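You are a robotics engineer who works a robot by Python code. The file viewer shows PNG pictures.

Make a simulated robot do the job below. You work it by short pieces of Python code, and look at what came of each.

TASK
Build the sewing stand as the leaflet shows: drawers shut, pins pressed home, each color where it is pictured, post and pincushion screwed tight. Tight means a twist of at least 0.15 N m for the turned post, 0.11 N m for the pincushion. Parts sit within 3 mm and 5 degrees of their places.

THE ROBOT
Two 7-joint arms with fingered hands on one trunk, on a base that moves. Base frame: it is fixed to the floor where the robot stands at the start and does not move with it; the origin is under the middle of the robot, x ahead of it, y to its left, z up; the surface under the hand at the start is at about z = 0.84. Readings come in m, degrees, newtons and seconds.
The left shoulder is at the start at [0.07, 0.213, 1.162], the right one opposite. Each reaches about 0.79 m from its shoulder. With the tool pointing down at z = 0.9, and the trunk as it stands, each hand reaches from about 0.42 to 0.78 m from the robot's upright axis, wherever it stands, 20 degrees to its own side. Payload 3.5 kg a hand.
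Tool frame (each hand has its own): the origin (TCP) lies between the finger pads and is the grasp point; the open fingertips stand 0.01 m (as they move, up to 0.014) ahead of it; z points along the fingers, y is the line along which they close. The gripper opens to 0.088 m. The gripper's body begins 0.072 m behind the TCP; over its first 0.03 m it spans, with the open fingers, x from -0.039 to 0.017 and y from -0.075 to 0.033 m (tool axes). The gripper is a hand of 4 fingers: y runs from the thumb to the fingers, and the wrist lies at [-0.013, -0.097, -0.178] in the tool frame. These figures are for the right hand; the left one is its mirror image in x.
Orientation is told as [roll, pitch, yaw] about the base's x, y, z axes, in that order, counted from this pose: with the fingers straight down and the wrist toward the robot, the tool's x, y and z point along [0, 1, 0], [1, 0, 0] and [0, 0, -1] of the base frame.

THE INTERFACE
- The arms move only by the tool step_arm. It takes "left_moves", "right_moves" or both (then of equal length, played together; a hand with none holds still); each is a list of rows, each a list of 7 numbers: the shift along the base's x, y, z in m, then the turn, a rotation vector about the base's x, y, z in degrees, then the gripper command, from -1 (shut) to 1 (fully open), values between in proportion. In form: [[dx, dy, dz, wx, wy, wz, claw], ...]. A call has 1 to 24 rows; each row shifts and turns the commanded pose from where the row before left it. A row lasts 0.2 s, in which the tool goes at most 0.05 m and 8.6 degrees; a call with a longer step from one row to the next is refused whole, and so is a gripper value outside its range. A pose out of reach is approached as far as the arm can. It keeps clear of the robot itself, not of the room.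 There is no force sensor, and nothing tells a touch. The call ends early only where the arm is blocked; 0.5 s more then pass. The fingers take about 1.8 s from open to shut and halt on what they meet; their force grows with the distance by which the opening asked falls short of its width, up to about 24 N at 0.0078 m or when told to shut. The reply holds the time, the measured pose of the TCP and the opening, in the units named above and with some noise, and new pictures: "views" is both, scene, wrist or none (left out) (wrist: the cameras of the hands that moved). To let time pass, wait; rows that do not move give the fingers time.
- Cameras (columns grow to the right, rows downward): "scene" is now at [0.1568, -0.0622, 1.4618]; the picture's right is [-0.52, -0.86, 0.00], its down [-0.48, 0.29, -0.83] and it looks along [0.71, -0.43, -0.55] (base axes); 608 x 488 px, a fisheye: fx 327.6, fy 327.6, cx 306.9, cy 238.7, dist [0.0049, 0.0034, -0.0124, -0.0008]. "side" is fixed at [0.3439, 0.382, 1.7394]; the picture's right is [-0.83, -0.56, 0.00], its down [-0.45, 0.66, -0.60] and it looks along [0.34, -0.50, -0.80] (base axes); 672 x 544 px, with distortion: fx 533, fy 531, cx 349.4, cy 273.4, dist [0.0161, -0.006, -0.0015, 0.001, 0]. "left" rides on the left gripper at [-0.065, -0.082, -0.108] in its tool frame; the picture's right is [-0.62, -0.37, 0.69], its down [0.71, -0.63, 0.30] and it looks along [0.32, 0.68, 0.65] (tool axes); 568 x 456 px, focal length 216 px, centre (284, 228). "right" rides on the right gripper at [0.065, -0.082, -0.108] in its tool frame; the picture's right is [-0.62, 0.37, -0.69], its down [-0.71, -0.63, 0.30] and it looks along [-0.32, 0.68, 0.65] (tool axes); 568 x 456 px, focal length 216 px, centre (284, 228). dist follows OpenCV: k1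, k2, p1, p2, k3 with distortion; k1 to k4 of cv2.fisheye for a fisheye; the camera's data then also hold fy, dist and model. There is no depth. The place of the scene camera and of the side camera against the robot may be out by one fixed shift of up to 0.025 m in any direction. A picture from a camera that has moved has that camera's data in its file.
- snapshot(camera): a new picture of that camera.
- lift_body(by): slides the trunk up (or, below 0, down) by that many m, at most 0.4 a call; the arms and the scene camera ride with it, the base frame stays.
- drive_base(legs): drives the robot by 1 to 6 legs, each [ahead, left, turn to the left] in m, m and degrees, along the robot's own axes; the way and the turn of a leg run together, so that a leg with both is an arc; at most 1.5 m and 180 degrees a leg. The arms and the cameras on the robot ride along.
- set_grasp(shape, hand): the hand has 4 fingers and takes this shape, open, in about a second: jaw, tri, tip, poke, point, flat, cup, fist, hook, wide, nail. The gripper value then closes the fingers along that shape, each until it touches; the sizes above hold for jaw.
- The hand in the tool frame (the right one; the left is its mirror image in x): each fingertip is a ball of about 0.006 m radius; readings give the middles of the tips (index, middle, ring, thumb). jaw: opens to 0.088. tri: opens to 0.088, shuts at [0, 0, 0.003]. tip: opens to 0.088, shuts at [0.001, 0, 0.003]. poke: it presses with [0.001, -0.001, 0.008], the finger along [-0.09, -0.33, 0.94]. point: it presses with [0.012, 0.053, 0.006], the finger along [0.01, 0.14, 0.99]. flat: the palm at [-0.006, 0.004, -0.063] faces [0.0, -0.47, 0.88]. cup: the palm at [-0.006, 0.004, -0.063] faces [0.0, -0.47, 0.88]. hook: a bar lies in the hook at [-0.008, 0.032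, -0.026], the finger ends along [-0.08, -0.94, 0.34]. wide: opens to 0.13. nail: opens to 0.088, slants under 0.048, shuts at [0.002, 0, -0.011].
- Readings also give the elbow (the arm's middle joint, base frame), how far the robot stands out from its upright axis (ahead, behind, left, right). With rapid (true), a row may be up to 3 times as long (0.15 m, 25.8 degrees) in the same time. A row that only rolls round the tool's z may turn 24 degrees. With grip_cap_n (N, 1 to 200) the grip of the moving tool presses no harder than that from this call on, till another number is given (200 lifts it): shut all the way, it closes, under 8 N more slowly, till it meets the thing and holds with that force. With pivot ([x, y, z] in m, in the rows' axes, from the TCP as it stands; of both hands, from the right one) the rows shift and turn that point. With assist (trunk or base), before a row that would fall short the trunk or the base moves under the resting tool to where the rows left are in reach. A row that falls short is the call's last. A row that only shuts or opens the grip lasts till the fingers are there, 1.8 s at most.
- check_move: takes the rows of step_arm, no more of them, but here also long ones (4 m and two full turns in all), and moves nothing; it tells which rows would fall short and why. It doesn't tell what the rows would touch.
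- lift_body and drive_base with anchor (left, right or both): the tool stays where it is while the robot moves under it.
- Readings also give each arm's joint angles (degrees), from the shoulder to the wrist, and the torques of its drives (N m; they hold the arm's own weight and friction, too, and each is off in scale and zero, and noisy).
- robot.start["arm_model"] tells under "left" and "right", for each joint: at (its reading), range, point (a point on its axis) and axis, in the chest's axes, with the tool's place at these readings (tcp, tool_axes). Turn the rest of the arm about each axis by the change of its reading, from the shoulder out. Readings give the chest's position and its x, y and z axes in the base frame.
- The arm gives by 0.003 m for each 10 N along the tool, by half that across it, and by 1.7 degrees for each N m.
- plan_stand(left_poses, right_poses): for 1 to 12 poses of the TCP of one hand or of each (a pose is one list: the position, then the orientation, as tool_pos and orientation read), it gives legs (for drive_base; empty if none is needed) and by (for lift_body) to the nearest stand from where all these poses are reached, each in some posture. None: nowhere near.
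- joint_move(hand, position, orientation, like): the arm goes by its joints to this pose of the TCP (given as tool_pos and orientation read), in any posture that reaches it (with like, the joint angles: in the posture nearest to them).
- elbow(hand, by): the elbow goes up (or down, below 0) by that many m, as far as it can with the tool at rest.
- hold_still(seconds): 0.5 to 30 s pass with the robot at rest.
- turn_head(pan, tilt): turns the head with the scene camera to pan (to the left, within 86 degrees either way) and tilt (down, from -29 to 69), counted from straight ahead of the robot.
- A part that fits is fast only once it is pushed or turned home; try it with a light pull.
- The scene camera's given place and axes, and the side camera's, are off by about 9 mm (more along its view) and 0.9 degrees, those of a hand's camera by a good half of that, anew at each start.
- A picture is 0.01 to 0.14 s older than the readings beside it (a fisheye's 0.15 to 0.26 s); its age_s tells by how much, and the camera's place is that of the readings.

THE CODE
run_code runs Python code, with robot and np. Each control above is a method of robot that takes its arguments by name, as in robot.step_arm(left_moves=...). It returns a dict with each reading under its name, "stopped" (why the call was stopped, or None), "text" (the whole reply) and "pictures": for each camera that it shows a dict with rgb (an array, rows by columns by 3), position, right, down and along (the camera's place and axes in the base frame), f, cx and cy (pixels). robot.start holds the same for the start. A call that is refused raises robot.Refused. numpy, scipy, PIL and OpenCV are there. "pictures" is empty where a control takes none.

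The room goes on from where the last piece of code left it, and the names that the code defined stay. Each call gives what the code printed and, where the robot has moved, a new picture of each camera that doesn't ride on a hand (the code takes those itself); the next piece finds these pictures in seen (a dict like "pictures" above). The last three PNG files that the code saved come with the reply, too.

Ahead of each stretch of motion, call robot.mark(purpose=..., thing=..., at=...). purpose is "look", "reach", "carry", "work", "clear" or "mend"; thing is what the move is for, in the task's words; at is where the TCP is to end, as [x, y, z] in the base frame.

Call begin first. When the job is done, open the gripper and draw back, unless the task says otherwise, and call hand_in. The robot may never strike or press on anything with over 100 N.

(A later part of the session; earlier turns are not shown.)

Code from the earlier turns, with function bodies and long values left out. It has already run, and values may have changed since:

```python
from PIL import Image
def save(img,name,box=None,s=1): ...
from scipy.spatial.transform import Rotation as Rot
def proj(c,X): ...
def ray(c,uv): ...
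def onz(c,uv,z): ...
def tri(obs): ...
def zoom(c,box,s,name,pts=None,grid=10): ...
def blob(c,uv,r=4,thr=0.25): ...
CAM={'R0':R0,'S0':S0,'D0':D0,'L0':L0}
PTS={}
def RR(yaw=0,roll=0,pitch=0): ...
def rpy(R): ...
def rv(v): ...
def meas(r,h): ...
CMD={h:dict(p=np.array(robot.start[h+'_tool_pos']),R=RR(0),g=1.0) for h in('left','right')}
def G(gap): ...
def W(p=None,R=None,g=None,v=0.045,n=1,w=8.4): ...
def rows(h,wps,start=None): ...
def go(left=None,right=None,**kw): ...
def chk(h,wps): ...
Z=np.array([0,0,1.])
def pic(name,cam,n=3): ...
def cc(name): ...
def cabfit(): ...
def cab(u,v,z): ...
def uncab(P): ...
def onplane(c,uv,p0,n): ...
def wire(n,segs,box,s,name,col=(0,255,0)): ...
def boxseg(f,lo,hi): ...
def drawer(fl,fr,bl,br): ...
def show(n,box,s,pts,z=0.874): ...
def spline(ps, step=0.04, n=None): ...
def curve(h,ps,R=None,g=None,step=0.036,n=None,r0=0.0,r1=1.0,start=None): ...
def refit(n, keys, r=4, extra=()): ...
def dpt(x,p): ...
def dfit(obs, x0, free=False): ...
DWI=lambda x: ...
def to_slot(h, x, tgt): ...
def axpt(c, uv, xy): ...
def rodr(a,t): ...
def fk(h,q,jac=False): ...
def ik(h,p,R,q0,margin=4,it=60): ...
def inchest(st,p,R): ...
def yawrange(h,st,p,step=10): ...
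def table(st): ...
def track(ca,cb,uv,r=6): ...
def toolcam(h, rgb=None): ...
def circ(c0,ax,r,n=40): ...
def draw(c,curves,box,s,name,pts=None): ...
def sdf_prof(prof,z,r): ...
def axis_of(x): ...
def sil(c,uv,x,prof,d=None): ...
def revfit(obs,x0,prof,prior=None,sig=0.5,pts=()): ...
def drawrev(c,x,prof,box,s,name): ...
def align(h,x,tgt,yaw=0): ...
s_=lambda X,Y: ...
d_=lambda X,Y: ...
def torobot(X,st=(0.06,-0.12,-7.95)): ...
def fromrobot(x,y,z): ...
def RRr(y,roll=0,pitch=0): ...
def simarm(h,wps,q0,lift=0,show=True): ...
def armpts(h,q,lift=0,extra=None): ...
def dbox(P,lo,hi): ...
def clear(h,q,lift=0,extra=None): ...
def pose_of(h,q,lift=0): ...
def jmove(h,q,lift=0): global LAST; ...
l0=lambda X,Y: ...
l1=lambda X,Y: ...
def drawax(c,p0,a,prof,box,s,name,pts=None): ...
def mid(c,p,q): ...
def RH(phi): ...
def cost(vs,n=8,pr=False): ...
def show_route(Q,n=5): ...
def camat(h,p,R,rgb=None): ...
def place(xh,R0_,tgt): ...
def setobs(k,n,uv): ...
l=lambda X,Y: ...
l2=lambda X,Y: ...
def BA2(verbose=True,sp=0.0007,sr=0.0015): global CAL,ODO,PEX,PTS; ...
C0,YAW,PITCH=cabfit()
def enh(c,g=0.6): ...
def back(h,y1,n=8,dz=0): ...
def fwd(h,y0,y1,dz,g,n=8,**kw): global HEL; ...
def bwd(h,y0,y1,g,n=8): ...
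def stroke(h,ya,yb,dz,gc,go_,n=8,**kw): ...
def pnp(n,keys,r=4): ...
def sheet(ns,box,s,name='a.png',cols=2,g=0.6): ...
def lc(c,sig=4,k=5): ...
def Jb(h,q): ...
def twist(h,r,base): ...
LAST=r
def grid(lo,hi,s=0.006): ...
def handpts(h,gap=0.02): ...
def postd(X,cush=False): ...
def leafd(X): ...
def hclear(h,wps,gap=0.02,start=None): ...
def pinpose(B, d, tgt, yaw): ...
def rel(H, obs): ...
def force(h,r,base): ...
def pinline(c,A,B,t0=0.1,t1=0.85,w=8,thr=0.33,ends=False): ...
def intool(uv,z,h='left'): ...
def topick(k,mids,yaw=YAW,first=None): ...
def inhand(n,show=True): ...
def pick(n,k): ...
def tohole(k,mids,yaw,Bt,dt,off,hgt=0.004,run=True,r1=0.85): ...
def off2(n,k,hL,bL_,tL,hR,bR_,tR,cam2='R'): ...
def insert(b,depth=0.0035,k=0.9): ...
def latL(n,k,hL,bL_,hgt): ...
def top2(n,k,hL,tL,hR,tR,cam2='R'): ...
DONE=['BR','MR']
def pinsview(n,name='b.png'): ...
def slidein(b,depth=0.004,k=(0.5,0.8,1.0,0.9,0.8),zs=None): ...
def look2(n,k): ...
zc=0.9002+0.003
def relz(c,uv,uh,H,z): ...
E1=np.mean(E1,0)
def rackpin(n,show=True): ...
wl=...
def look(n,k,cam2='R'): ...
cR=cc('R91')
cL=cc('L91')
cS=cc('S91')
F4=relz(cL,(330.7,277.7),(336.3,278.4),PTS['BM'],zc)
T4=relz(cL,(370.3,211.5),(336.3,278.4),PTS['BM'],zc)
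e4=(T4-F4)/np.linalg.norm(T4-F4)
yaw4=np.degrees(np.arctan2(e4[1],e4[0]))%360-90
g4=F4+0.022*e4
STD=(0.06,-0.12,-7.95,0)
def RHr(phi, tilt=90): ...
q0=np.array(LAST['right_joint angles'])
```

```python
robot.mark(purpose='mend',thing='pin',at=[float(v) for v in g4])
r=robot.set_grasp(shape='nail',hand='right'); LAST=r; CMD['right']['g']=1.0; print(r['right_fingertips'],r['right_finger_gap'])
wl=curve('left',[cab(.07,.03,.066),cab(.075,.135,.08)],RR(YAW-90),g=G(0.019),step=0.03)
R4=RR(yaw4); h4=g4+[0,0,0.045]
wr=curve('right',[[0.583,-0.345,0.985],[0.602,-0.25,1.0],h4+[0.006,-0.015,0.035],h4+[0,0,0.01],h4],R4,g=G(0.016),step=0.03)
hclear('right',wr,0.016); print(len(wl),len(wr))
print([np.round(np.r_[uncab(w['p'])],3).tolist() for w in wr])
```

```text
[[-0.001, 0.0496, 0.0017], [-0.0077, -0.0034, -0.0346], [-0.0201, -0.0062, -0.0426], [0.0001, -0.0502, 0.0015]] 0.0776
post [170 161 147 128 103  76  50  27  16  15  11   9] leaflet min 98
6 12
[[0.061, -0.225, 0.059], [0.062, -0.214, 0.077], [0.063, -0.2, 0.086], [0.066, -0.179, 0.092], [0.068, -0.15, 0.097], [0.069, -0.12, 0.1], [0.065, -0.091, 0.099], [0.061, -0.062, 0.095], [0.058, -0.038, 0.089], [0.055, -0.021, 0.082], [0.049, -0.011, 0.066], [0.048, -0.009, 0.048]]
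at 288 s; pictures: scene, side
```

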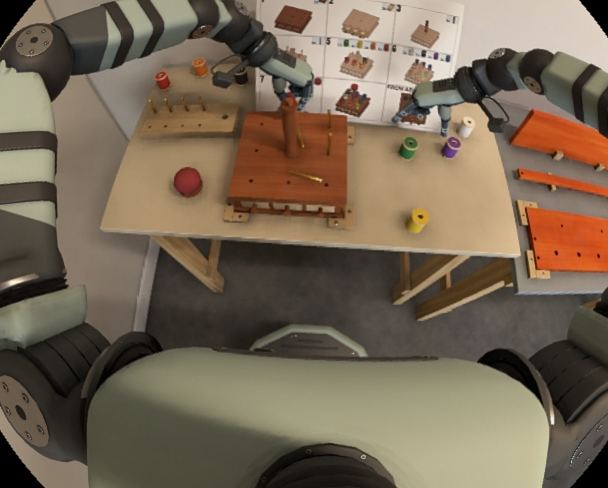

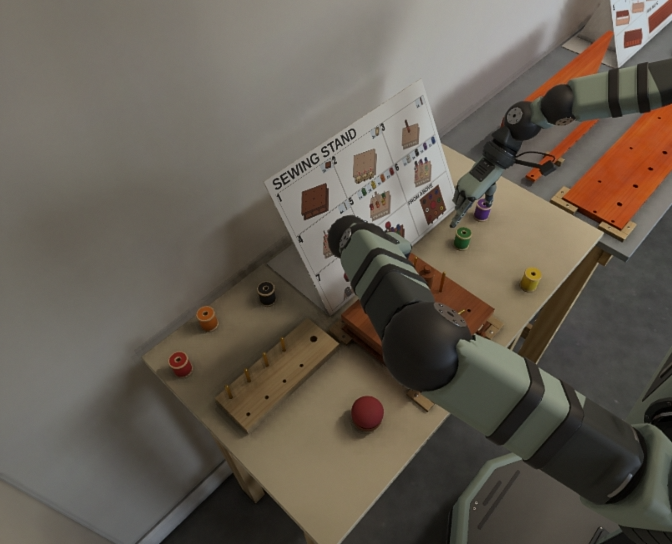

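```python
go(left=wl,right=wr)
print(LAST['right_fingertips'])
pic('R92','right',4); pic('L92','left',4)
tc=toolcam('right',CAM['R92']['rgb']); ft=np.array(LAST['right_fingertips'])
zoom(enh(tc,.8),(200,210,340,330),7,'a.png',proj(tc,ft))
u=proj(cc('L92'),h4)[0].astype(int); zoom(enh(cc('L92'),.8),(u[0]-60,u[1]-50,u[0]+70,u[1]+50),7,'b.png')
```

```text
left t 291.4 pos [ 0.6423 -0.0113  0.9789] rpy [-0.4, 0.0, -98.3] err mm [-2.2 -0.1 -1.3] deg [0.1 0.4 0.1] gap 0.0179 q [120.8, 30.2, 33.4, 72.7, 12.8, -58.3, -105.7] tau [13.9, -2.02, 5.92, -2.26, -0.65, -0.22, -0.01]
right t 291.4 pos [ 0.5975 -0.1508  0.9469] rpy [0.1, -0.1, 99.5] err mm [ 1.2 -1.  -1.3] deg [ 0.1  0.1 -0.2] gap 0.0163 q [110.5, 1.9, 43.3, 63.3, 6.1, -54.4, -95.7] tau [15.61, 1.29, 4.07, -3.15, -0.77, -0.14, 0.06]
[[0.0015, 0.0142, -0.0109], [-0.0079, -0.0032, -0.0407], [-0.0216, -0.0058, -0.0462], [0.0025, -0.0154, -0.0109]]
at 291 s; pictures: scene, side, a.png, b.png
```

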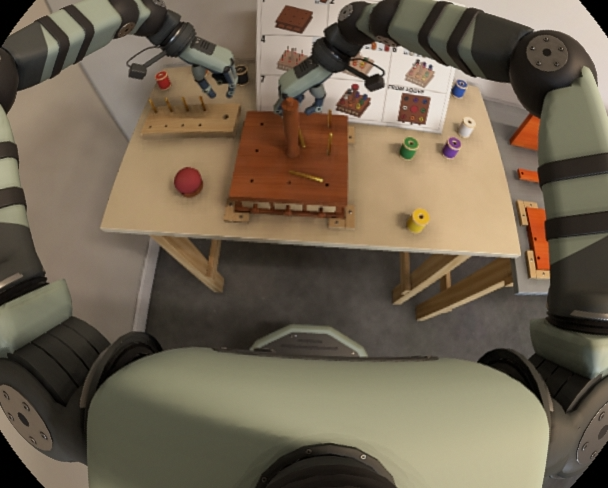

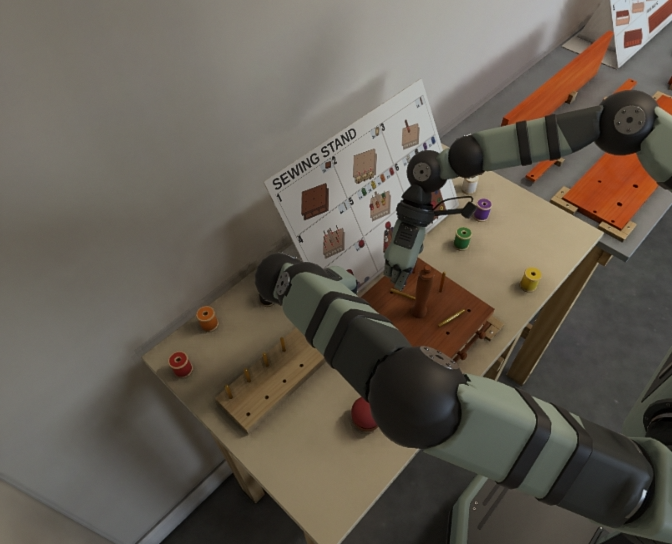

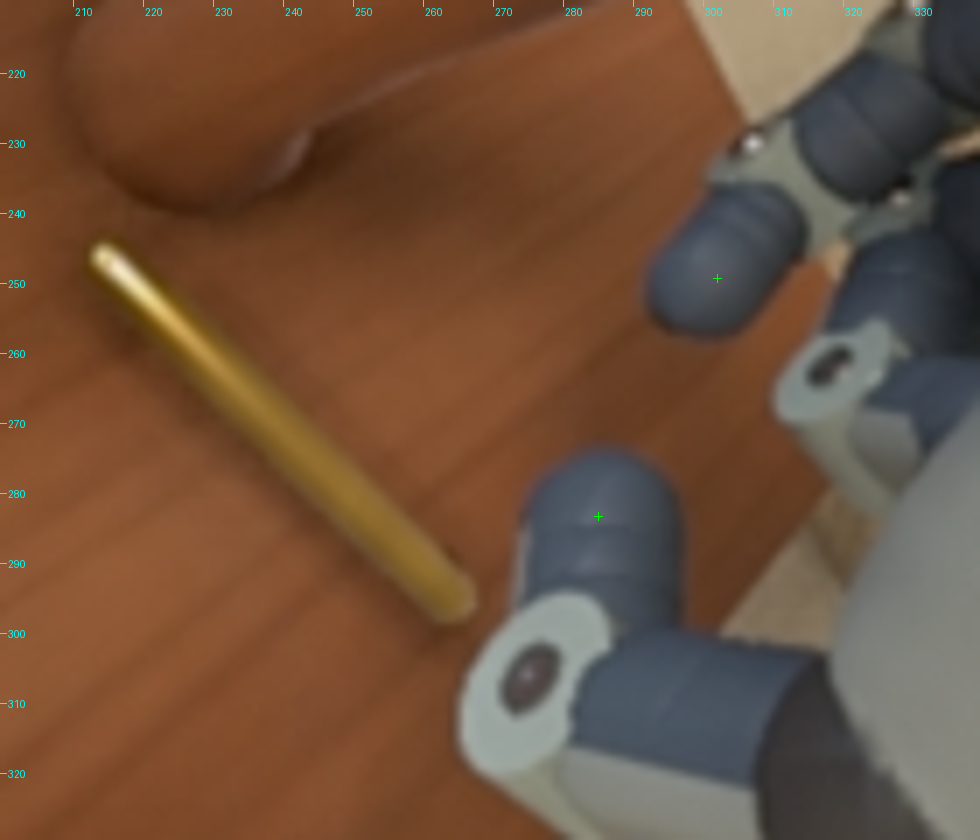

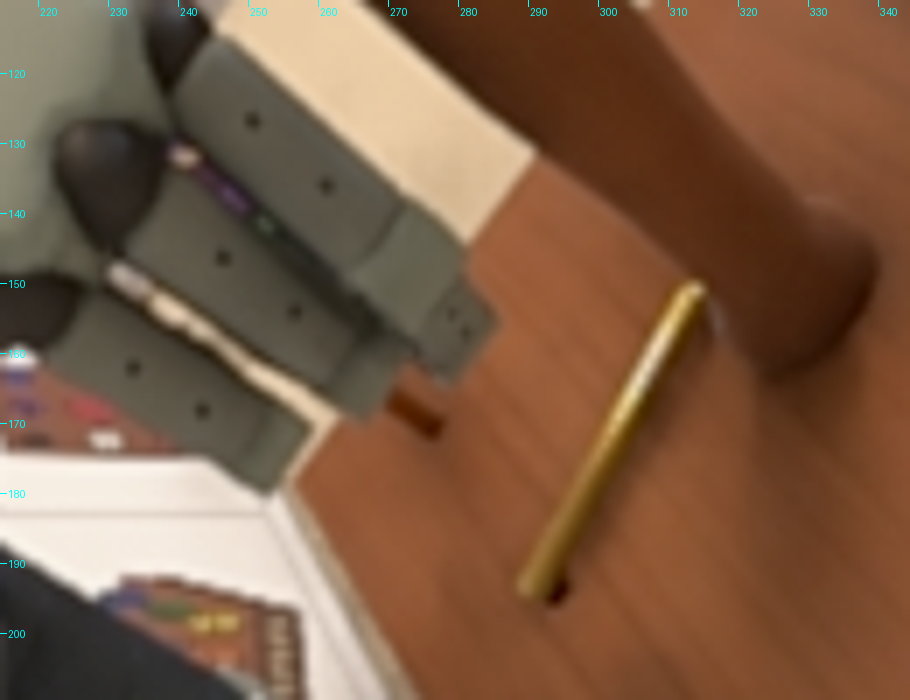

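```python
zt=0.7*CMD['right']['p'][2]+0.3*0.9469-zc
a_=intool((214.3,246.0),zt,'right'); b_=intool((264.0,295.2),zt,'right'); print(a_*1000,b_*1000,np.linalg.norm(a_-b_))
d_=(a_-b_)/np.linalg.norm(a_-b_); print('y at tips',(b_+d_*(0.002-b_[0])/d_[0])*1000,'skew',np.degrees(np.arctan2(d_[1],d_[0])))
save(CAM['R92']['rgb'],'a.png',s=1.5)
print(R4.T@(PTS['BR']+0.049*Z-(g4-0.008*Z)))
```

```text
[36.8924  1.5589 44.61  ] [-22.0142   0.4728  44.61  ] 0.0589166471677196
y at tips [ 2.      0.9156 44.61  ] skew 1.056318006103943
[ 0.0002 -0.0596 -0.0539]
at 291 s; pictures: a.png
```

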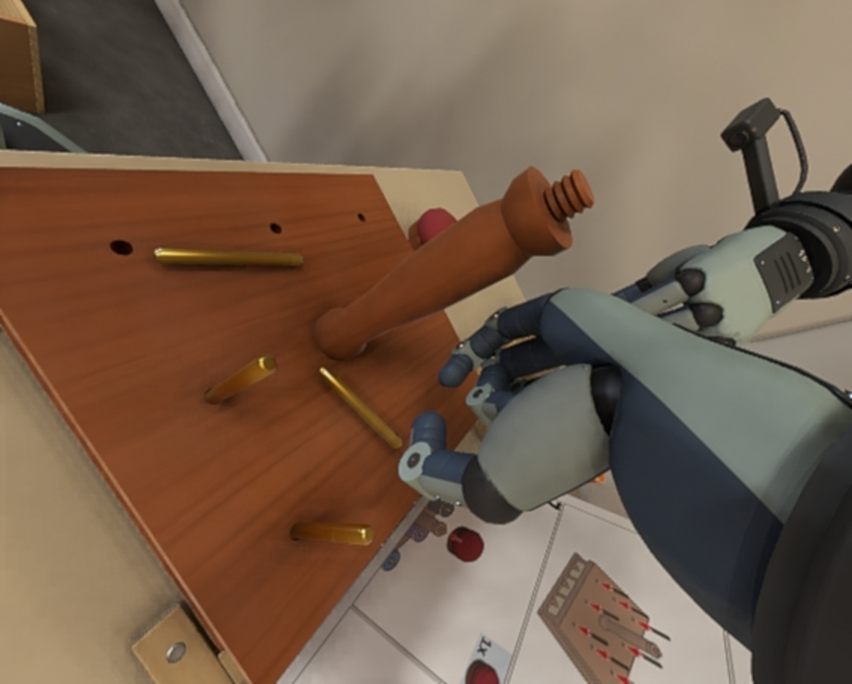

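```python
pg=CMD['right']['p']+0.001*R4[:,1]; tau=np.array(LAST['right_joint torques'])
def at(z): return np.r_[pg[:2],z]
go(right=[W(at(0.922)),W(at(0.906)),W(at(0.899)),W(at(0.8965)),W(at(0.895))])
print(LAST['right_fingertips']); force('right',LAST,tau)
pic('R93','right',4); pic('L93','left',4)
tc=toolcam('right',CAM['R93']['rgb']); ft=np.array(LAST['right_fingertips'])
zoom(enh(tc,.7),(230,210,350,330),7,'a.png',proj(tc,ft))
u=proj(cc('L93'),g4)[0].astype(int); zoom(enh(cc('L93'),.8),(u[0]-60,u[1]-50,u[0]+40,u[1]+40),7,'b.png')
```

```text
right t 292.6 pos [ 0.5956 -0.1497  0.8949] rpy [0.0, -0.2, 99.5] err mm [-0.6 -0.9 -0.1] deg [ 0.2  0.  -0.2] gap 0.0166 q [104.4, 0.3, 40.9, 60.9, 3.8, -51.1, -97.5] tau [14.24, 0.92, 2.9, -2.38, -0.51, -0.17, 0.02]
[[0.0015, 0.0142, -0.0109], [-0.0079, -0.0032, -0.0407], [-0.0216, -0.0058, -0.0462], [0.0009, -0.0145, -0.0114]]
F [-0.4  0.  -3.1] res [-0.3  0.2  0.9 -0.3  0.5  0.3  0.7]
at 293 s; pictures: scene, side, a.png, b.png
```

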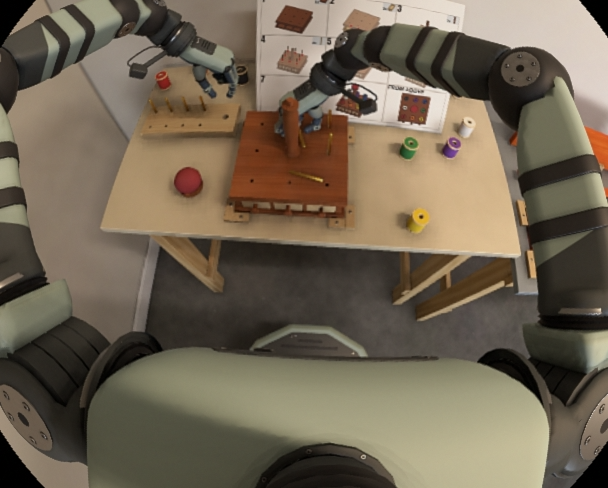

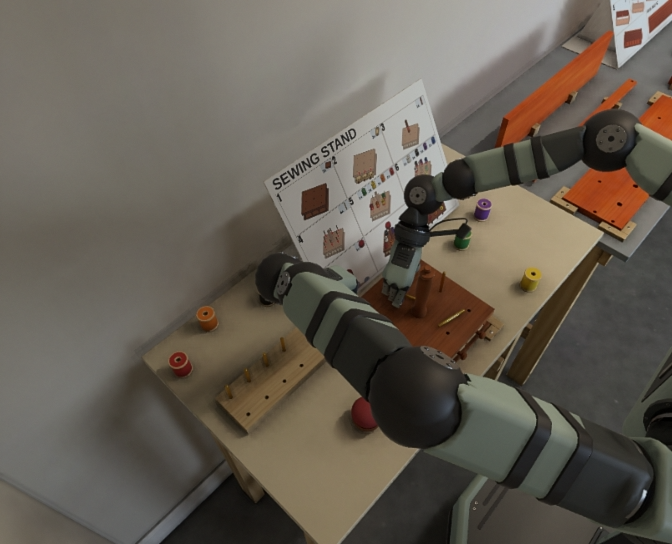

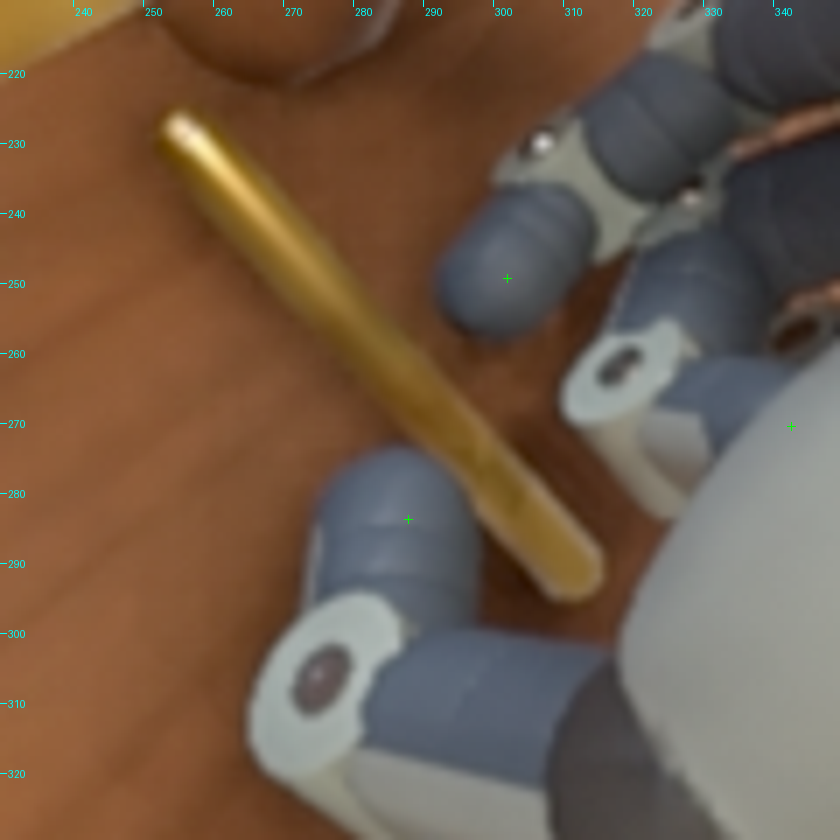

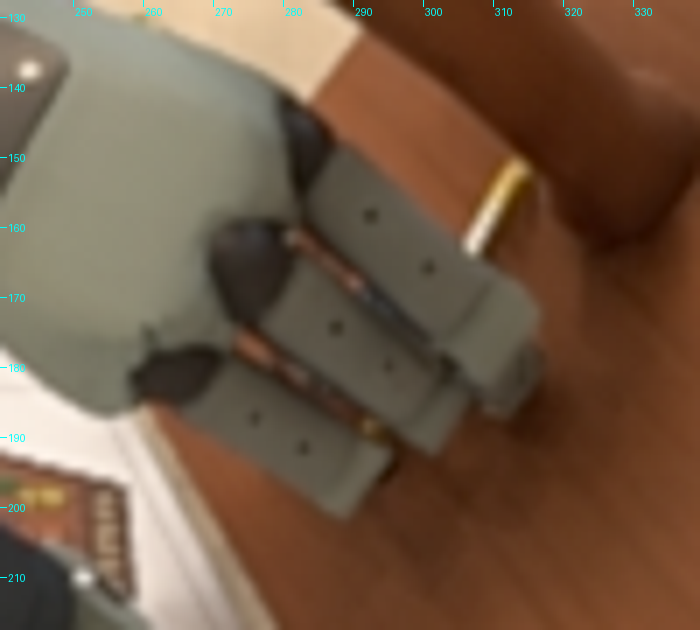

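```python
for zt in(-0.010,-0.008,-0.006):
    a_=intool((254.5,228.3),zt,'right'); b_=intool((311.5,291.3),zt,'right'); print(zt,np.round(a_*1000,1),np.round(b_*1000,1),np.linalg.norm(a_-b_))
go(right=[W(at(0.894)),W(g=-1)],grip_cap_n=5)
print(LAST['right_fingertips']); force('right',LAST,tau); pic('R94','right',3)
go(right=[W(at(0.902)),W(at(0.910))])
print(LAST['right_fingertips']); pic('R95','right',3)
sheet(['R94','R95'],(240,215,335,315),5,g=0.7)
```

```text
-0.01 [ 37.2  -3.3 -10. ] [-20.1  -4.  -10. ] 0.05731101777411968
-0.008 [36.6 -1.7 -8. ] [-21.9  -2.4  -8. ] 0.05853760563042152
-0.006 [36. -0. -6.] [-23.8  -0.7  -6. ] 0.05976419348672336
right t 293.4 pos [ 0.5954 -0.1471  0.8945] rpy [0.0, -0.2, 99.5] err mm [-0.8  1.7  0.5] deg [ 0.2  0.  -0.2] gap 0.0089 q [104.1, 0.2, 40.9, 60.3, 3.7, -51.3, -97.5] tau [13.57, 0.96, 2.42, -2.74, -0.18, 0.01, -0.04]
[[0.0031, 0.0089, -0.0114], [-0.0079, -0.0032, -0.0407], [-0.0216, -0.0058, -0.0462], [0.0019, -0.0102, -0.0118]]
F [ 0.5 -0.7 -5. ] res [-0.2  0.8  0.3  0.4 -0.   0.5  1.1]
right t 294.3 pos [ 0.5956 -0.1491  0.9084] rpy [0.0, -0.1, 99.5] err mm [-0.6 -0.3 -1.6] deg [ 0.1  0.  -0.2] gap 0.0005 q [106.3, 0.8, 41.3, 62.0, 4.0, -51.7, -96.6] tau [14.9, 0.25, 3.77, -3.72, -0.81, -0.26, 0.06]
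[[0.0034, 0.0055, -0.0096], [-0.0068, -0.0028, -0.0431], [-0.0206, -0.0057, -0.0504], [0.0018, -0.0079, -0.0105]]
at 294 s; pictures: scene, side, a.png
```

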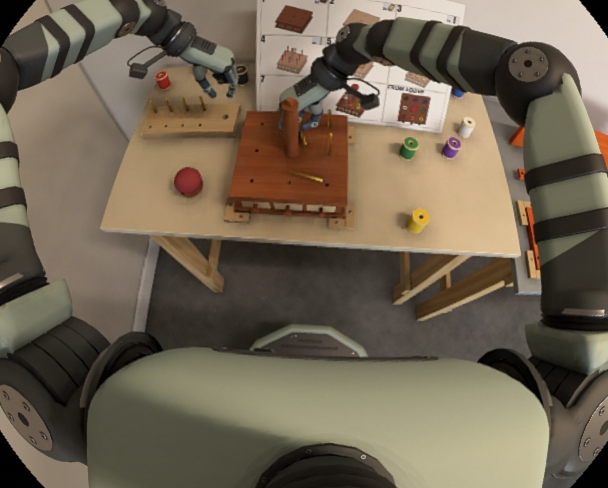

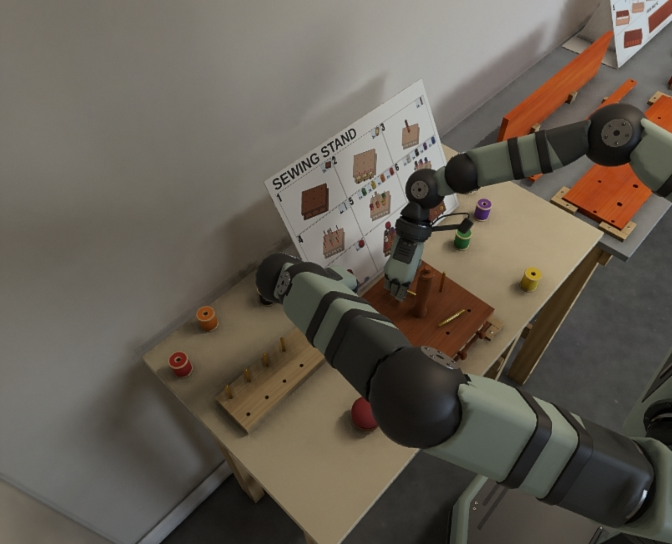

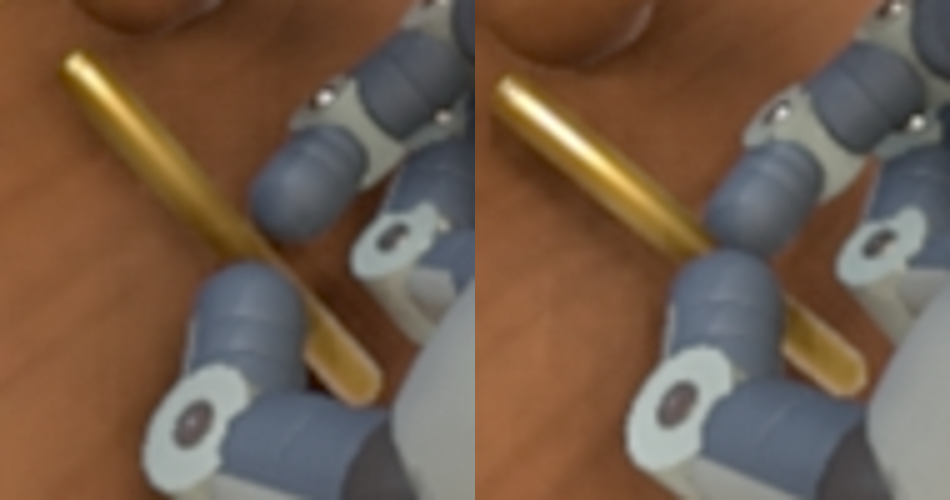

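```python
pic('R96','right',4); pic('L96','left',4); pic('S96','scene',6); pic('D96','side',6)
u=proj(cc('L96'),g4)[0].astype(int); zoom(enh(cc('L96'),.8),(u[0]-50,u[1]-50,u[0]+40,u[1]+30),7,'a.png',grid=5)
zoom(enh(cc('D96'),.8),(380,265,440,315),12,'b.png',grid=5); zoom(enh(cc('R96'),.8),(235,215,335,305),8,'c.png',grid=5)
```

```text
at 294 s; pictures: a.png, b.png, c.png
```

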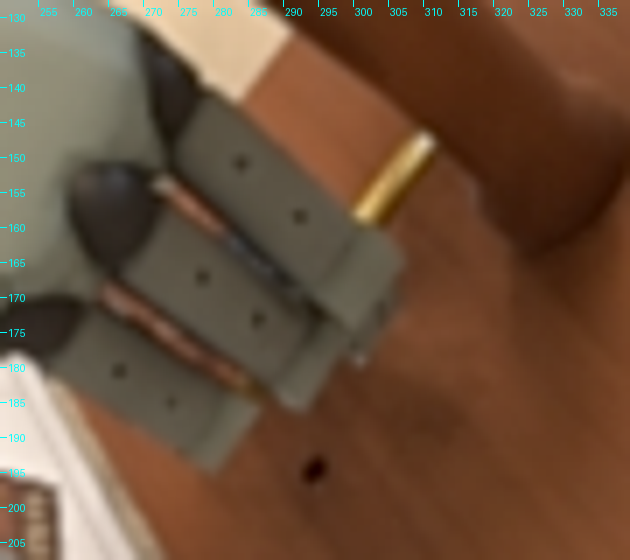

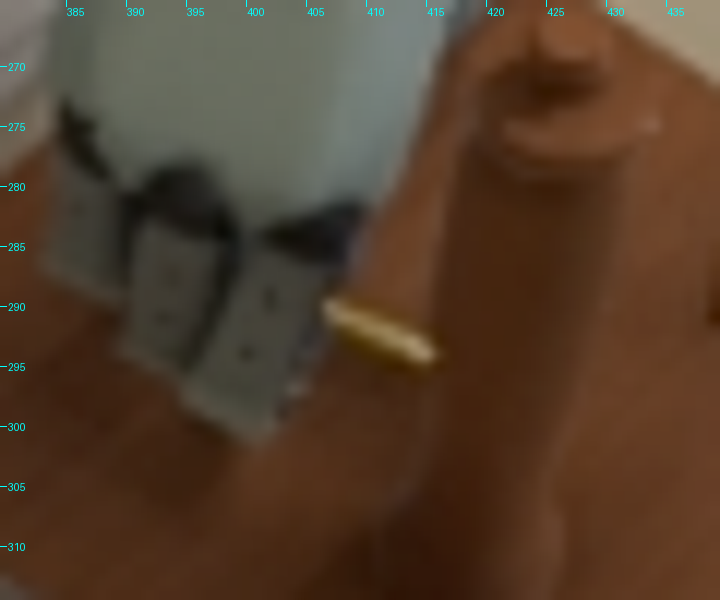

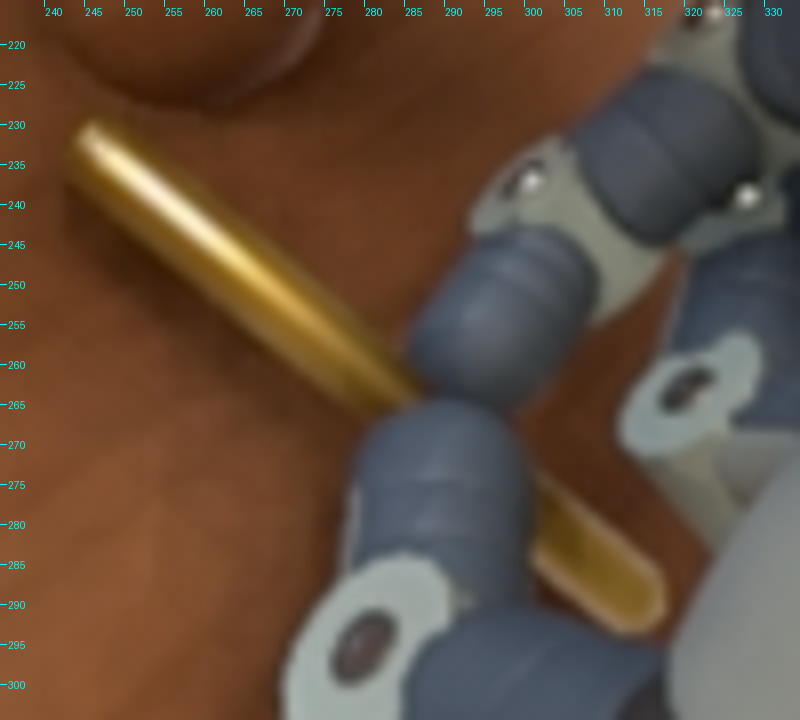

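```python
pR,RR_=CMD['right']['p'],CMD['right']['R']
cR=camat('right',pR,RR_,CAM['R96']['rgb'])
cL=cc('L96'); hb=blob(cL,(294.5,194.5),4); sh=proj(cL,PTS['BM'])[0]-hb; print(hb,sh)
X,e=tri([(cR,(245.8,232.6)),(cL,np.array((310.6,147.8))+sh)]); print(X,e,RR_.T@(X-pR))
Tt=RR_.T@(X-pR); tc=toolcam('right'); d=ray(tc,(314.2,289.6))
for k in np.arange(0.135,0.16,0.003):
    P=tc['position']+k*d; m=Tt+(P-Tt)*(0.0025-Tt[0])/(P[0]-Tt[0]); print(np.round(P*1000,1),round(np.linalg.norm(P-Tt)*1000,1),'at tips',np.round(m*1000,1))
```

```text
[294.5166 194.6976] [ 0.8708 -0.6125]
[ 0.5587 -0.1576  0.9107] [array([-1.1, -2. ]), array([-0.7,  0.9])] [ 0.0384 -0.0024 -0.0007]
[-11.9 -10.3 -20.5] 54.5 at tips [  2.5  -8.  -14.8]
[-13.6  -8.7 -18.6] 55.3 at tips [  2.5  -6.8 -13.1]
[-15.4  -7.1 -16.8] 56.3 at tips [  2.5  -5.6 -11.4]
[-17.1  -5.5 -14.9] 57.4 at tips [ 2.5 -4.4 -9.9]
[-18.9  -4.  -13.1] 58.6 at tips [ 2.5 -3.4 -8.5]
[-20.7  -2.4 -11.3] 60.0 at tips [ 2.5 -2.4 -7.1]
[-22.4  -0.8  -9.4] 61.4 at tips [ 2.5 -1.5 -5.8]
[-24.2   0.8  -7.6] 63.0 at tips [ 2.5 -0.6 -4.6]
[-25.9   2.4  -5.7] 64.7 at tips [ 2.5  0.3 -3.5]
at 294 s; pictures: none, as the robot has not moved
```

```python
Ft=np.array([-0.0215,-0.0016,-0.0103]); Tt=np.array([0.0384,-0.0024,-0.0007])
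P4=np.array([0.605,-0.235,1.0]); Rh=RHr(92,86)
p0=CMD['right']['p'].copy()
st=dict(p=p0+0.03*Z,R=CMD['right']['R'],g=-1)
wr=[W(p0+0.012*Z),W(p0+0.03*Z)]+curve('right',[p0+[0.006,-0.003,0.062],p0+[0.016,-0.035,0.092],P4],Rh,step=0.02,r0=0.1,start=st)
def pinsd(h,wps,gap=0.006,start=None):
    P=handpts(h,gap); s=start or CMD[h]; p,R=s['p'],s['R']; out=[]
    for w in wps:
        p=p if w['p'] is None else np.array(w['p']); R=R if w['R'] is None else w['R']; X=P@R.T+p
        out.append(min([np.hypot(np.maximum(np.linalg.norm(X[:,:2]-PTS[q][:2],axis=1)-.004,0),np.maximum(X[:,2]-.958,0)).min() for q in DONE]))
    print('pins',np.round(np.array(out)*1000).astype(int))
print(len(wr)); hclear('right',wr,0.006); pinsd('right',wr); chk('right',wr)
def leftat(T,a,yaw,back):
    # left hand pose along the pin's axis a (upwards), TCP 12 mm under its top T when back=0
    R=RR(yaw); R=Rot.from_rotvec(np.cross(Z,a)/np.linalg.norm(np.cross(Z,a))*np.arccos(a[2])).as_matrix()@R
    return T+(back-0.012)*a+0.001*R[:,0],R
Tw=P4+Rh@Tt; aw=Rh@(Tt-Ft)/np.linalg.norm(Tt-Ft); print(Tw,aw)
pl,Rl=leftat(Tw,aw,YAW-85,0.035); print(pl,rpy(Rl))
wl=[W(n=7)]+curve('left',[[0.64,-0.07,1.03],[0.622,-0.16,1.07],pl],Rl,step=0.025); print(len(wl)); hclear('left',wl,0.019); chk('left',wl)
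def hh(wl,wr):
    from scipy.spatial import cKDTree
    PL,PR=handpts('left',.019)[::3],handpts('right',.006)[::3]; rl=rows('left',wl); rr=rows('right',wr); n=max(len(rl),len(rr)); S={h:dict(CMD[h]) for h in CMD}; out=[]
    for i in range(n):
        for h,x in(('left',rl),('right',rr)):
            if i<len(x): S[h]['p']=S[h]['p']+np.array(x[i][:3]); S[h]['R']=rv(x[i][3:6])@S[h]['R']
        out.append(cKDTree(PL@S['left']['R'].T+S['left']['p']).query(PR@S['right']['R'].T+S['right']['p'])[0].min())
    print('hands',np.round(np.array(out)*1000).astype(int))
hh(wl,wr)
```

```text
19
post [ 0  8 10 12 18 24 26 29 34 40 46 51 56 61 66 71 76 81 86] leaflet min 65
pins [ 0 17 23 24 24 24 24 24 24 24 22 16 11 10 10 11 14 16 19]
every row is in reach
right fingertips at the last pose, as now bent (base frame): [[0.609, -0.245, 1.004], [0.602, -0.28, 0.995], [0.6, -0.287, 0.982], [0.596, -0.247, 1.002]]
[ 0.6025 -0.2331  1.0384] [-0.0211  0.2261  0.9739]
[ 0.603  -0.228   1.0608] [  2.0238 -12.9723 -93.6173]
14
post [92 84 77 72 69 65 60 59 59 56 56 60 61 59] leaflet min 103
left hand would fall short: row 11, 12, 13, 14 (row 11: the arm would meet the other arm; short by 0.02 m and 1.0 degrees; the last pose is in reach with the trunk moved by -0.15 m; with assist the robot looks for a place from which the rows are in reach)
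left fingertips at the last pose, as now bent (base frame): [[0.602, -0.244, 1.062], [0.609, -0.217, 1.099], [0.623, -0.213, 1.106], [0.604, -0.214, 1.055]]
hands [51 45 44 45 52 57 63 60 58 57 57 57 55 55 51 50 48 48 46 39]
at 294 s; pictures: scene, side
```

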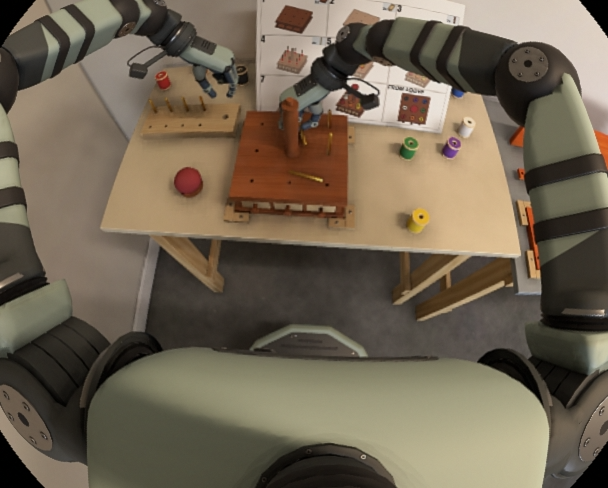

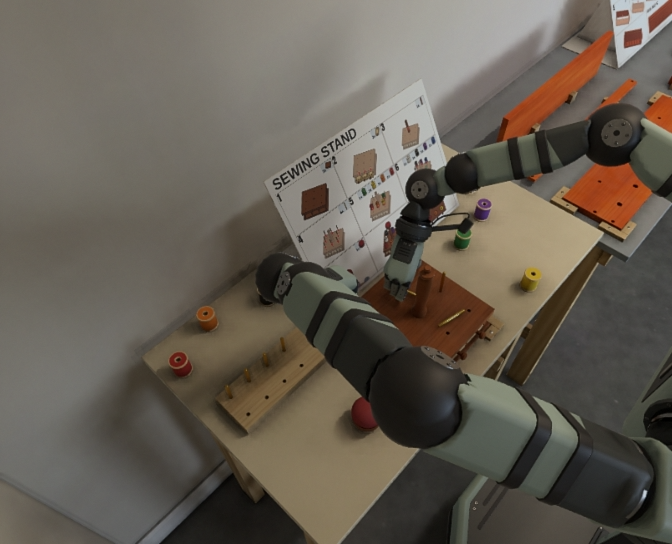

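```python
st=dict(p=p0+[0.003,0,0.03],R=CMD['right']['R'],g=-1)
wr=[W(p0+0.012*Z),W(st['p'])]+curve('right',[p0+[0.014,-0.006,0.062],p0+[0.022,-0.04,0.095],P4],Rh,step=0.02,r0=0.1,start=st)
d=[postd(np.array([w['p']+(w['R'] if w['R'] is not None else CMD['right']['R'])@Tt]))[0]-.003 for w in wr]; print(np.round(np.array(d)*1000)); hclear('right',wr,0.006); pinsd('right',wr)
assert min(d)>0.007
pl0=np.array([0.622,-0.15,1.06])
wl=[W(n=9)]+curve('left',[[0.638,-0.07,1.025],pl0],Rl,step=0.018); hh(wl,wr)
robot.mark(purpose='mend',thing='pin',at=[float(v) for v in P4])
go(left=wl,right=wr)
print(LAST['right_fingertips'])
pic('R97','right',4); pic('L97','left',4)
zoom(enh(cc('R97'),.8),(235,215,335,305),6,'a.png',grid=5)
u=proj(cc('L97'),P4)[0].astype(int); zoom(enh(cc('L97'),.8),(u[0]-60,u[1]-50,u[0]+40,u[1]+40),7,'b.png',proj(cc('L97'),[P4+Rh@Tt,P4+Rh@Ft]),grid=5)
```

```text
[ 9. 10. 11. 12. 11. 12. 13. 16. 21. 28. 36. 43. 51. 59. 66. 74. 81. 89. 96.]
post [ 0 10 14 18 24 31 34 38 42 46 52 57 61 65 69 73 77 81 86] leaflet min 62
pins [ 0 17 23 23 23 23 23 24 26 27 25 21 17 14 13 14 16 17 19]
hands [51 44 43 45 51 58 65 72 81 85 89 91 91 89 86 84 82 80 80 73 68]
left t 299.7 pos [ 0.623  -0.1502  1.0595] rpy [1.9, -13.0, -93.5] err mm [ 1.  -0.2 -0.5] deg [-0.   0.1  0.1] gap 0.018 q [120.4, 29.1, 53.6, 79.8, 13.2, -46.0, -89.6] tau [14.38, -0.27, 7.09, -1.89, -0.98, -0.13, -0.05]
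right t 299.7 pos [ 0.6041 -0.2348  0.9989] rpy [86.1, 0.2, 2.0] err mm [-0.9  0.2 -1.1] deg [ 0.1  0.2 -0. ] gap 0.0007 q [57.9, 47.5, 106.1, 93.4, 3.8, -18.6, -26.4] tau [12.43, 1.65, 6.31, 2.12, -1.34, -0.28, 0.04]
[[0.0026, 0.0049, -0.0102], [-0.0078, -0.0017, -0.048], [-0.0213, -0.0047, -0.0544], [0.0018, -0.0079, -0.0105]]
at 300 s; pictures: scene, side, a.png, b.png
```

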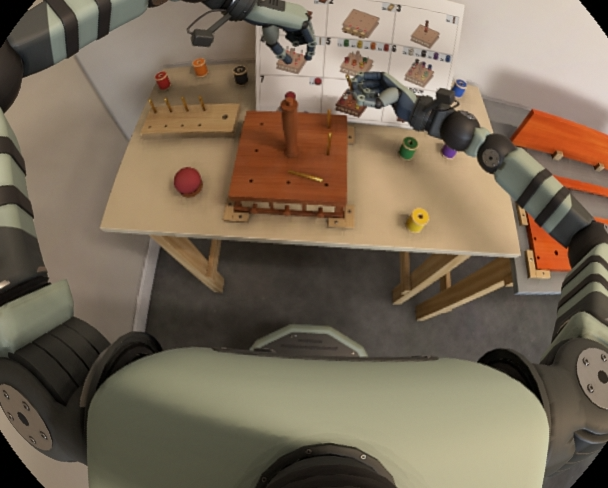

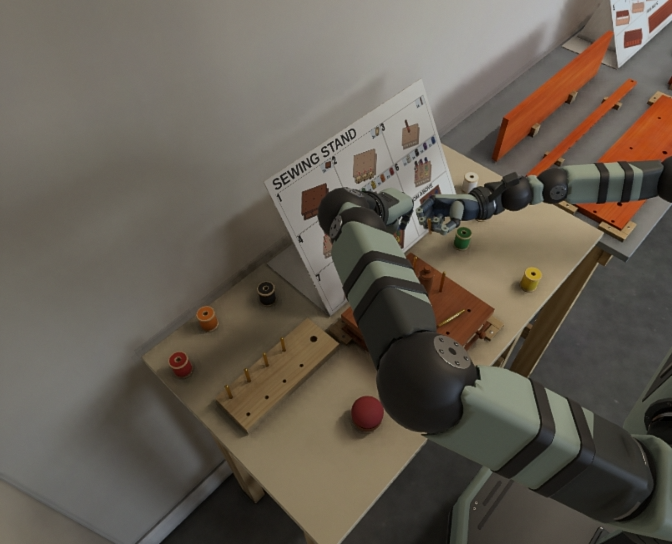

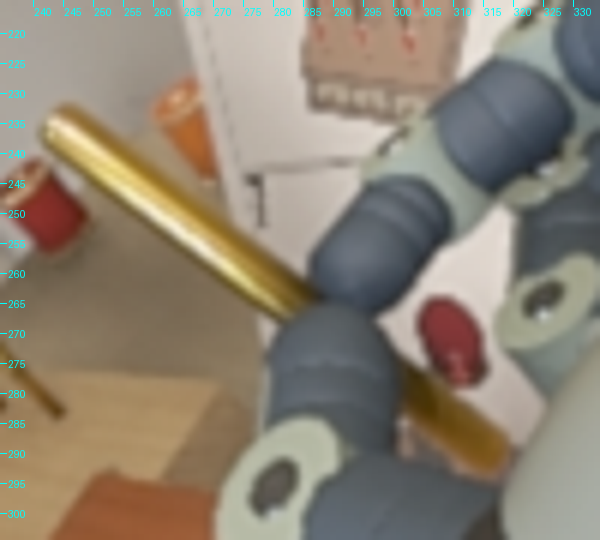

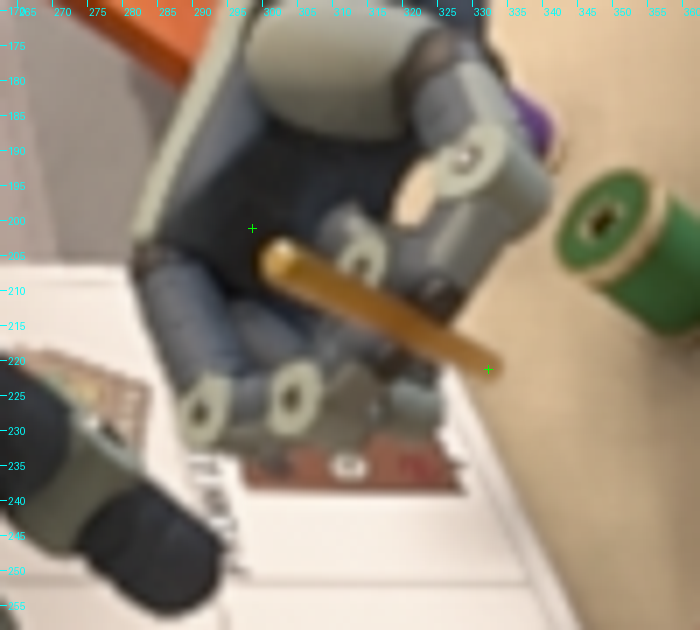

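```python
def cmdcam(h,n): 
    p,R=meas(CAM[n]['read'],h); return camat(h,0.6*CMD[h]['p']+0.4*p,CMD[h]['R'],CAM[n]['rgb'])
cR=cmdcam('right','R97'); cL=cmdcam('left','L97')
Tw,e=tri([(cR,(243.8,235.3)),(cL,(302.3,205.7))]); Fw,e2=tri([(cR,(314.5,290)),(cL,(332.3,220.3))]); aw=(Tw-Fw)/np.linalg.norm(Tw-Fw)
print(Tw,e,Fw,e2,np.linalg.norm(Tw-Fw),aw,Rh.T@(Tw-P4),Rh.T@(Fw-P4))
pl,Rl=leftat(Tw,aw,YAW-85,0.0); print(pl,rpy(Rl))
wl=curve('left',[pl+0.04*aw+[0.003,0.015,0],pl+0.022*aw],Rl,step=0.03)+[W(pl+0.008*aw),W(pl+0.002*aw),W(pl)]
chk('left',wl); hh(wl,[W()]); hclear('left',wl,.019)
```

```text
[ 0.6023 -0.2285  1.0346] [array([-0.1,  0.6]), array([-0.4,  0. ])] [ 0.6021 -0.2477  0.9793] [array([-0.1,  0.7]), array([-0.4,  0.1])] 0.058531941474140654 [0.0023 0.3291 0.9443] [ 0.035  -0.0025  0.0042] [-0.0215 -0.0033 -0.0112]
[ 0.6032 -0.2325  1.0233] [  1.0398 -19.1899 -93.5629]
every row is in reach
left fingertips at the last pose, as now bent (base frame): [[0.602, -0.248, 1.026], [0.61, -0.217, 1.059], [0.624, -0.213, 1.066], [0.604, -0.218, 1.015]]
hands [56 48 40 22  9  3  2]
post [47 50 49 43 38 37 36] leaflet min 127
at 300 s; pictures: scene, side
```

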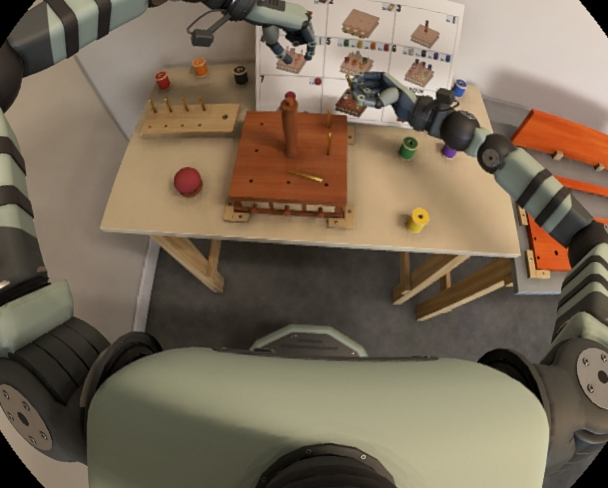

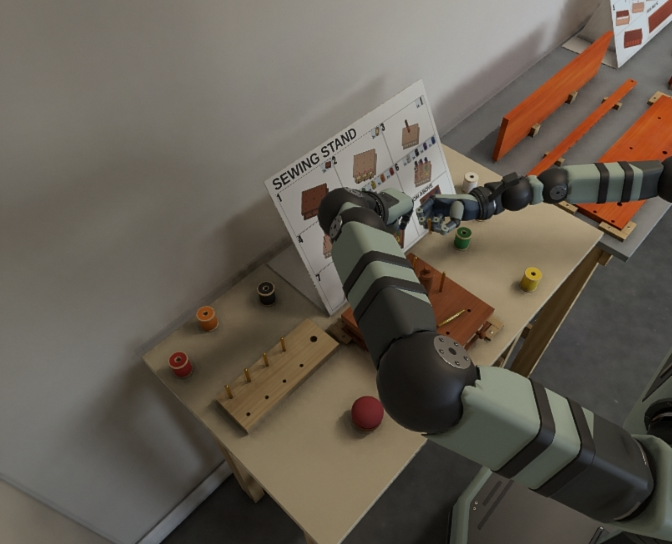

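```python
pl=pl+0.002*aw
wl=curve('left',[pl+0.04*aw+[0.003,0.015,0],pl+0.022*aw],Rl,step=0.03)+[W(pl+0.008*aw),W(pl+0.002*aw),W(pl)]
robot.mark(purpose='mend',thing='pin',at=[float(v) for v in pl]); go(left=wl)
def hlook(n):
    pic('R%d'%n,'right',4); pic('L%d'%n,'left',4); ft=np.array(LAST['left_fingertips']); print(ft[[0,3]].tolist())
    tc=toolcam('left',CAM['L%d'%n]['rgb']); zoom(enh(tc,.8),(262,235,350,305),9,'a.png',proj(tc,[[-.001,0,-.010],[-.001,0,.003],[-.001,0,.049]]),grid=5)
    cR=cmdcam('right','R%d'%n); pL,RL=CMD['left']['p'],CMD['left']['R']
    zoom(enh(cR,.8),(215,205,325,300),8,'b.png',proj(cR,[pL+RL@ft[0],pL+RL@ft[3]]),grid=5)
hlook(98)
```

```text
left t 301.6 pos [ 0.6026 -0.2305  1.0247] rpy [0.8, -19.1, -93.5] err mm [-0.6  1.3 -0.5] deg [ 0.1  0.2 -0. ] gap 0.018 q [110.5, 23.5, 60.1, 80.4, 8.7, -35.7, -87.0] tau [14.59, 0.32, 7.41, -1.42, -1.13, -0.16, -0.07]
[[-0.0002, 0.0148, 0.003], [0.0002, -0.0161, 0.0026]]
at 302 s; pictures: scene, side, a.png, b.png
```

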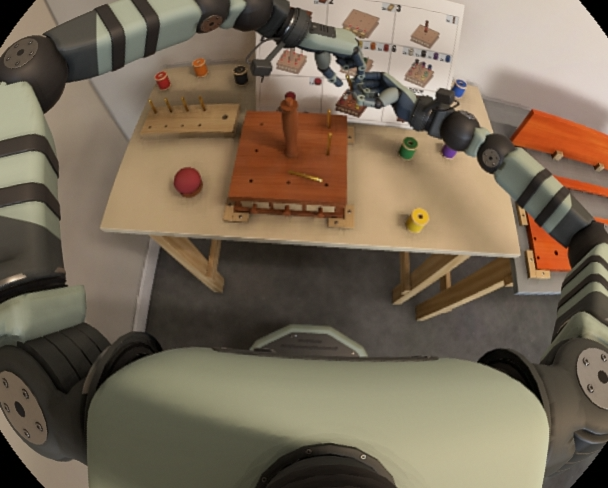

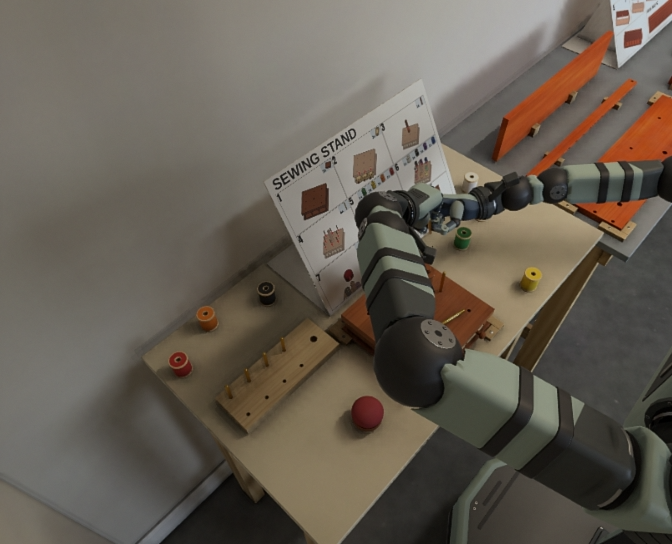

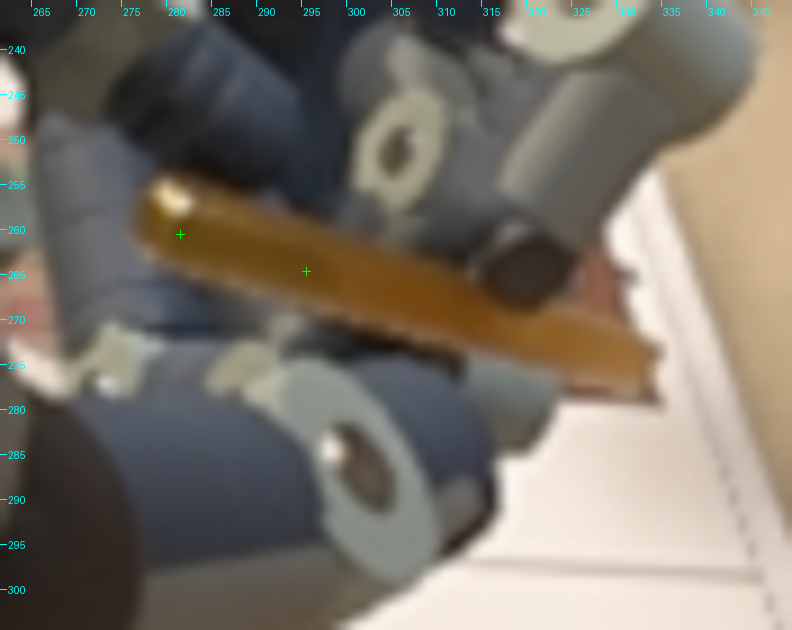

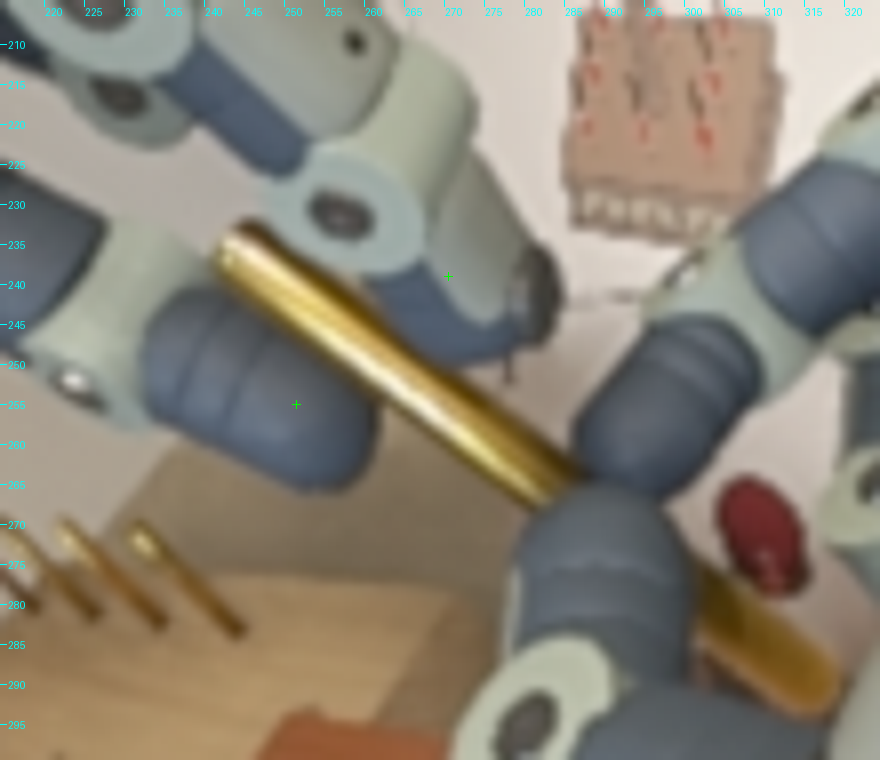

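```python
go(left=[W(CMD['left']['p']-0.0015*Rl[:,0])])
hlook(99)
```

```text
left t 302.1 pos [ 0.6011 -0.2325  1.0255] rpy [0.8, -19.1, -93.5] err mm [-0.6 -0.8  0.3] deg [ 0.1  0.2 -0. ] gap 0.018 q [110.7, 23.6, 60.2, 80.8, 8.7, -35.5, -86.8] tau [14.93, 0.79, 7.58, -0.76, -1.06, -0.03, -0.03]
[[-0.0002, 0.0148, 0.003], [0.0002, -0.0161, 0.0026]]
at 302 s; pictures: scene, side, a.png, b.png
```

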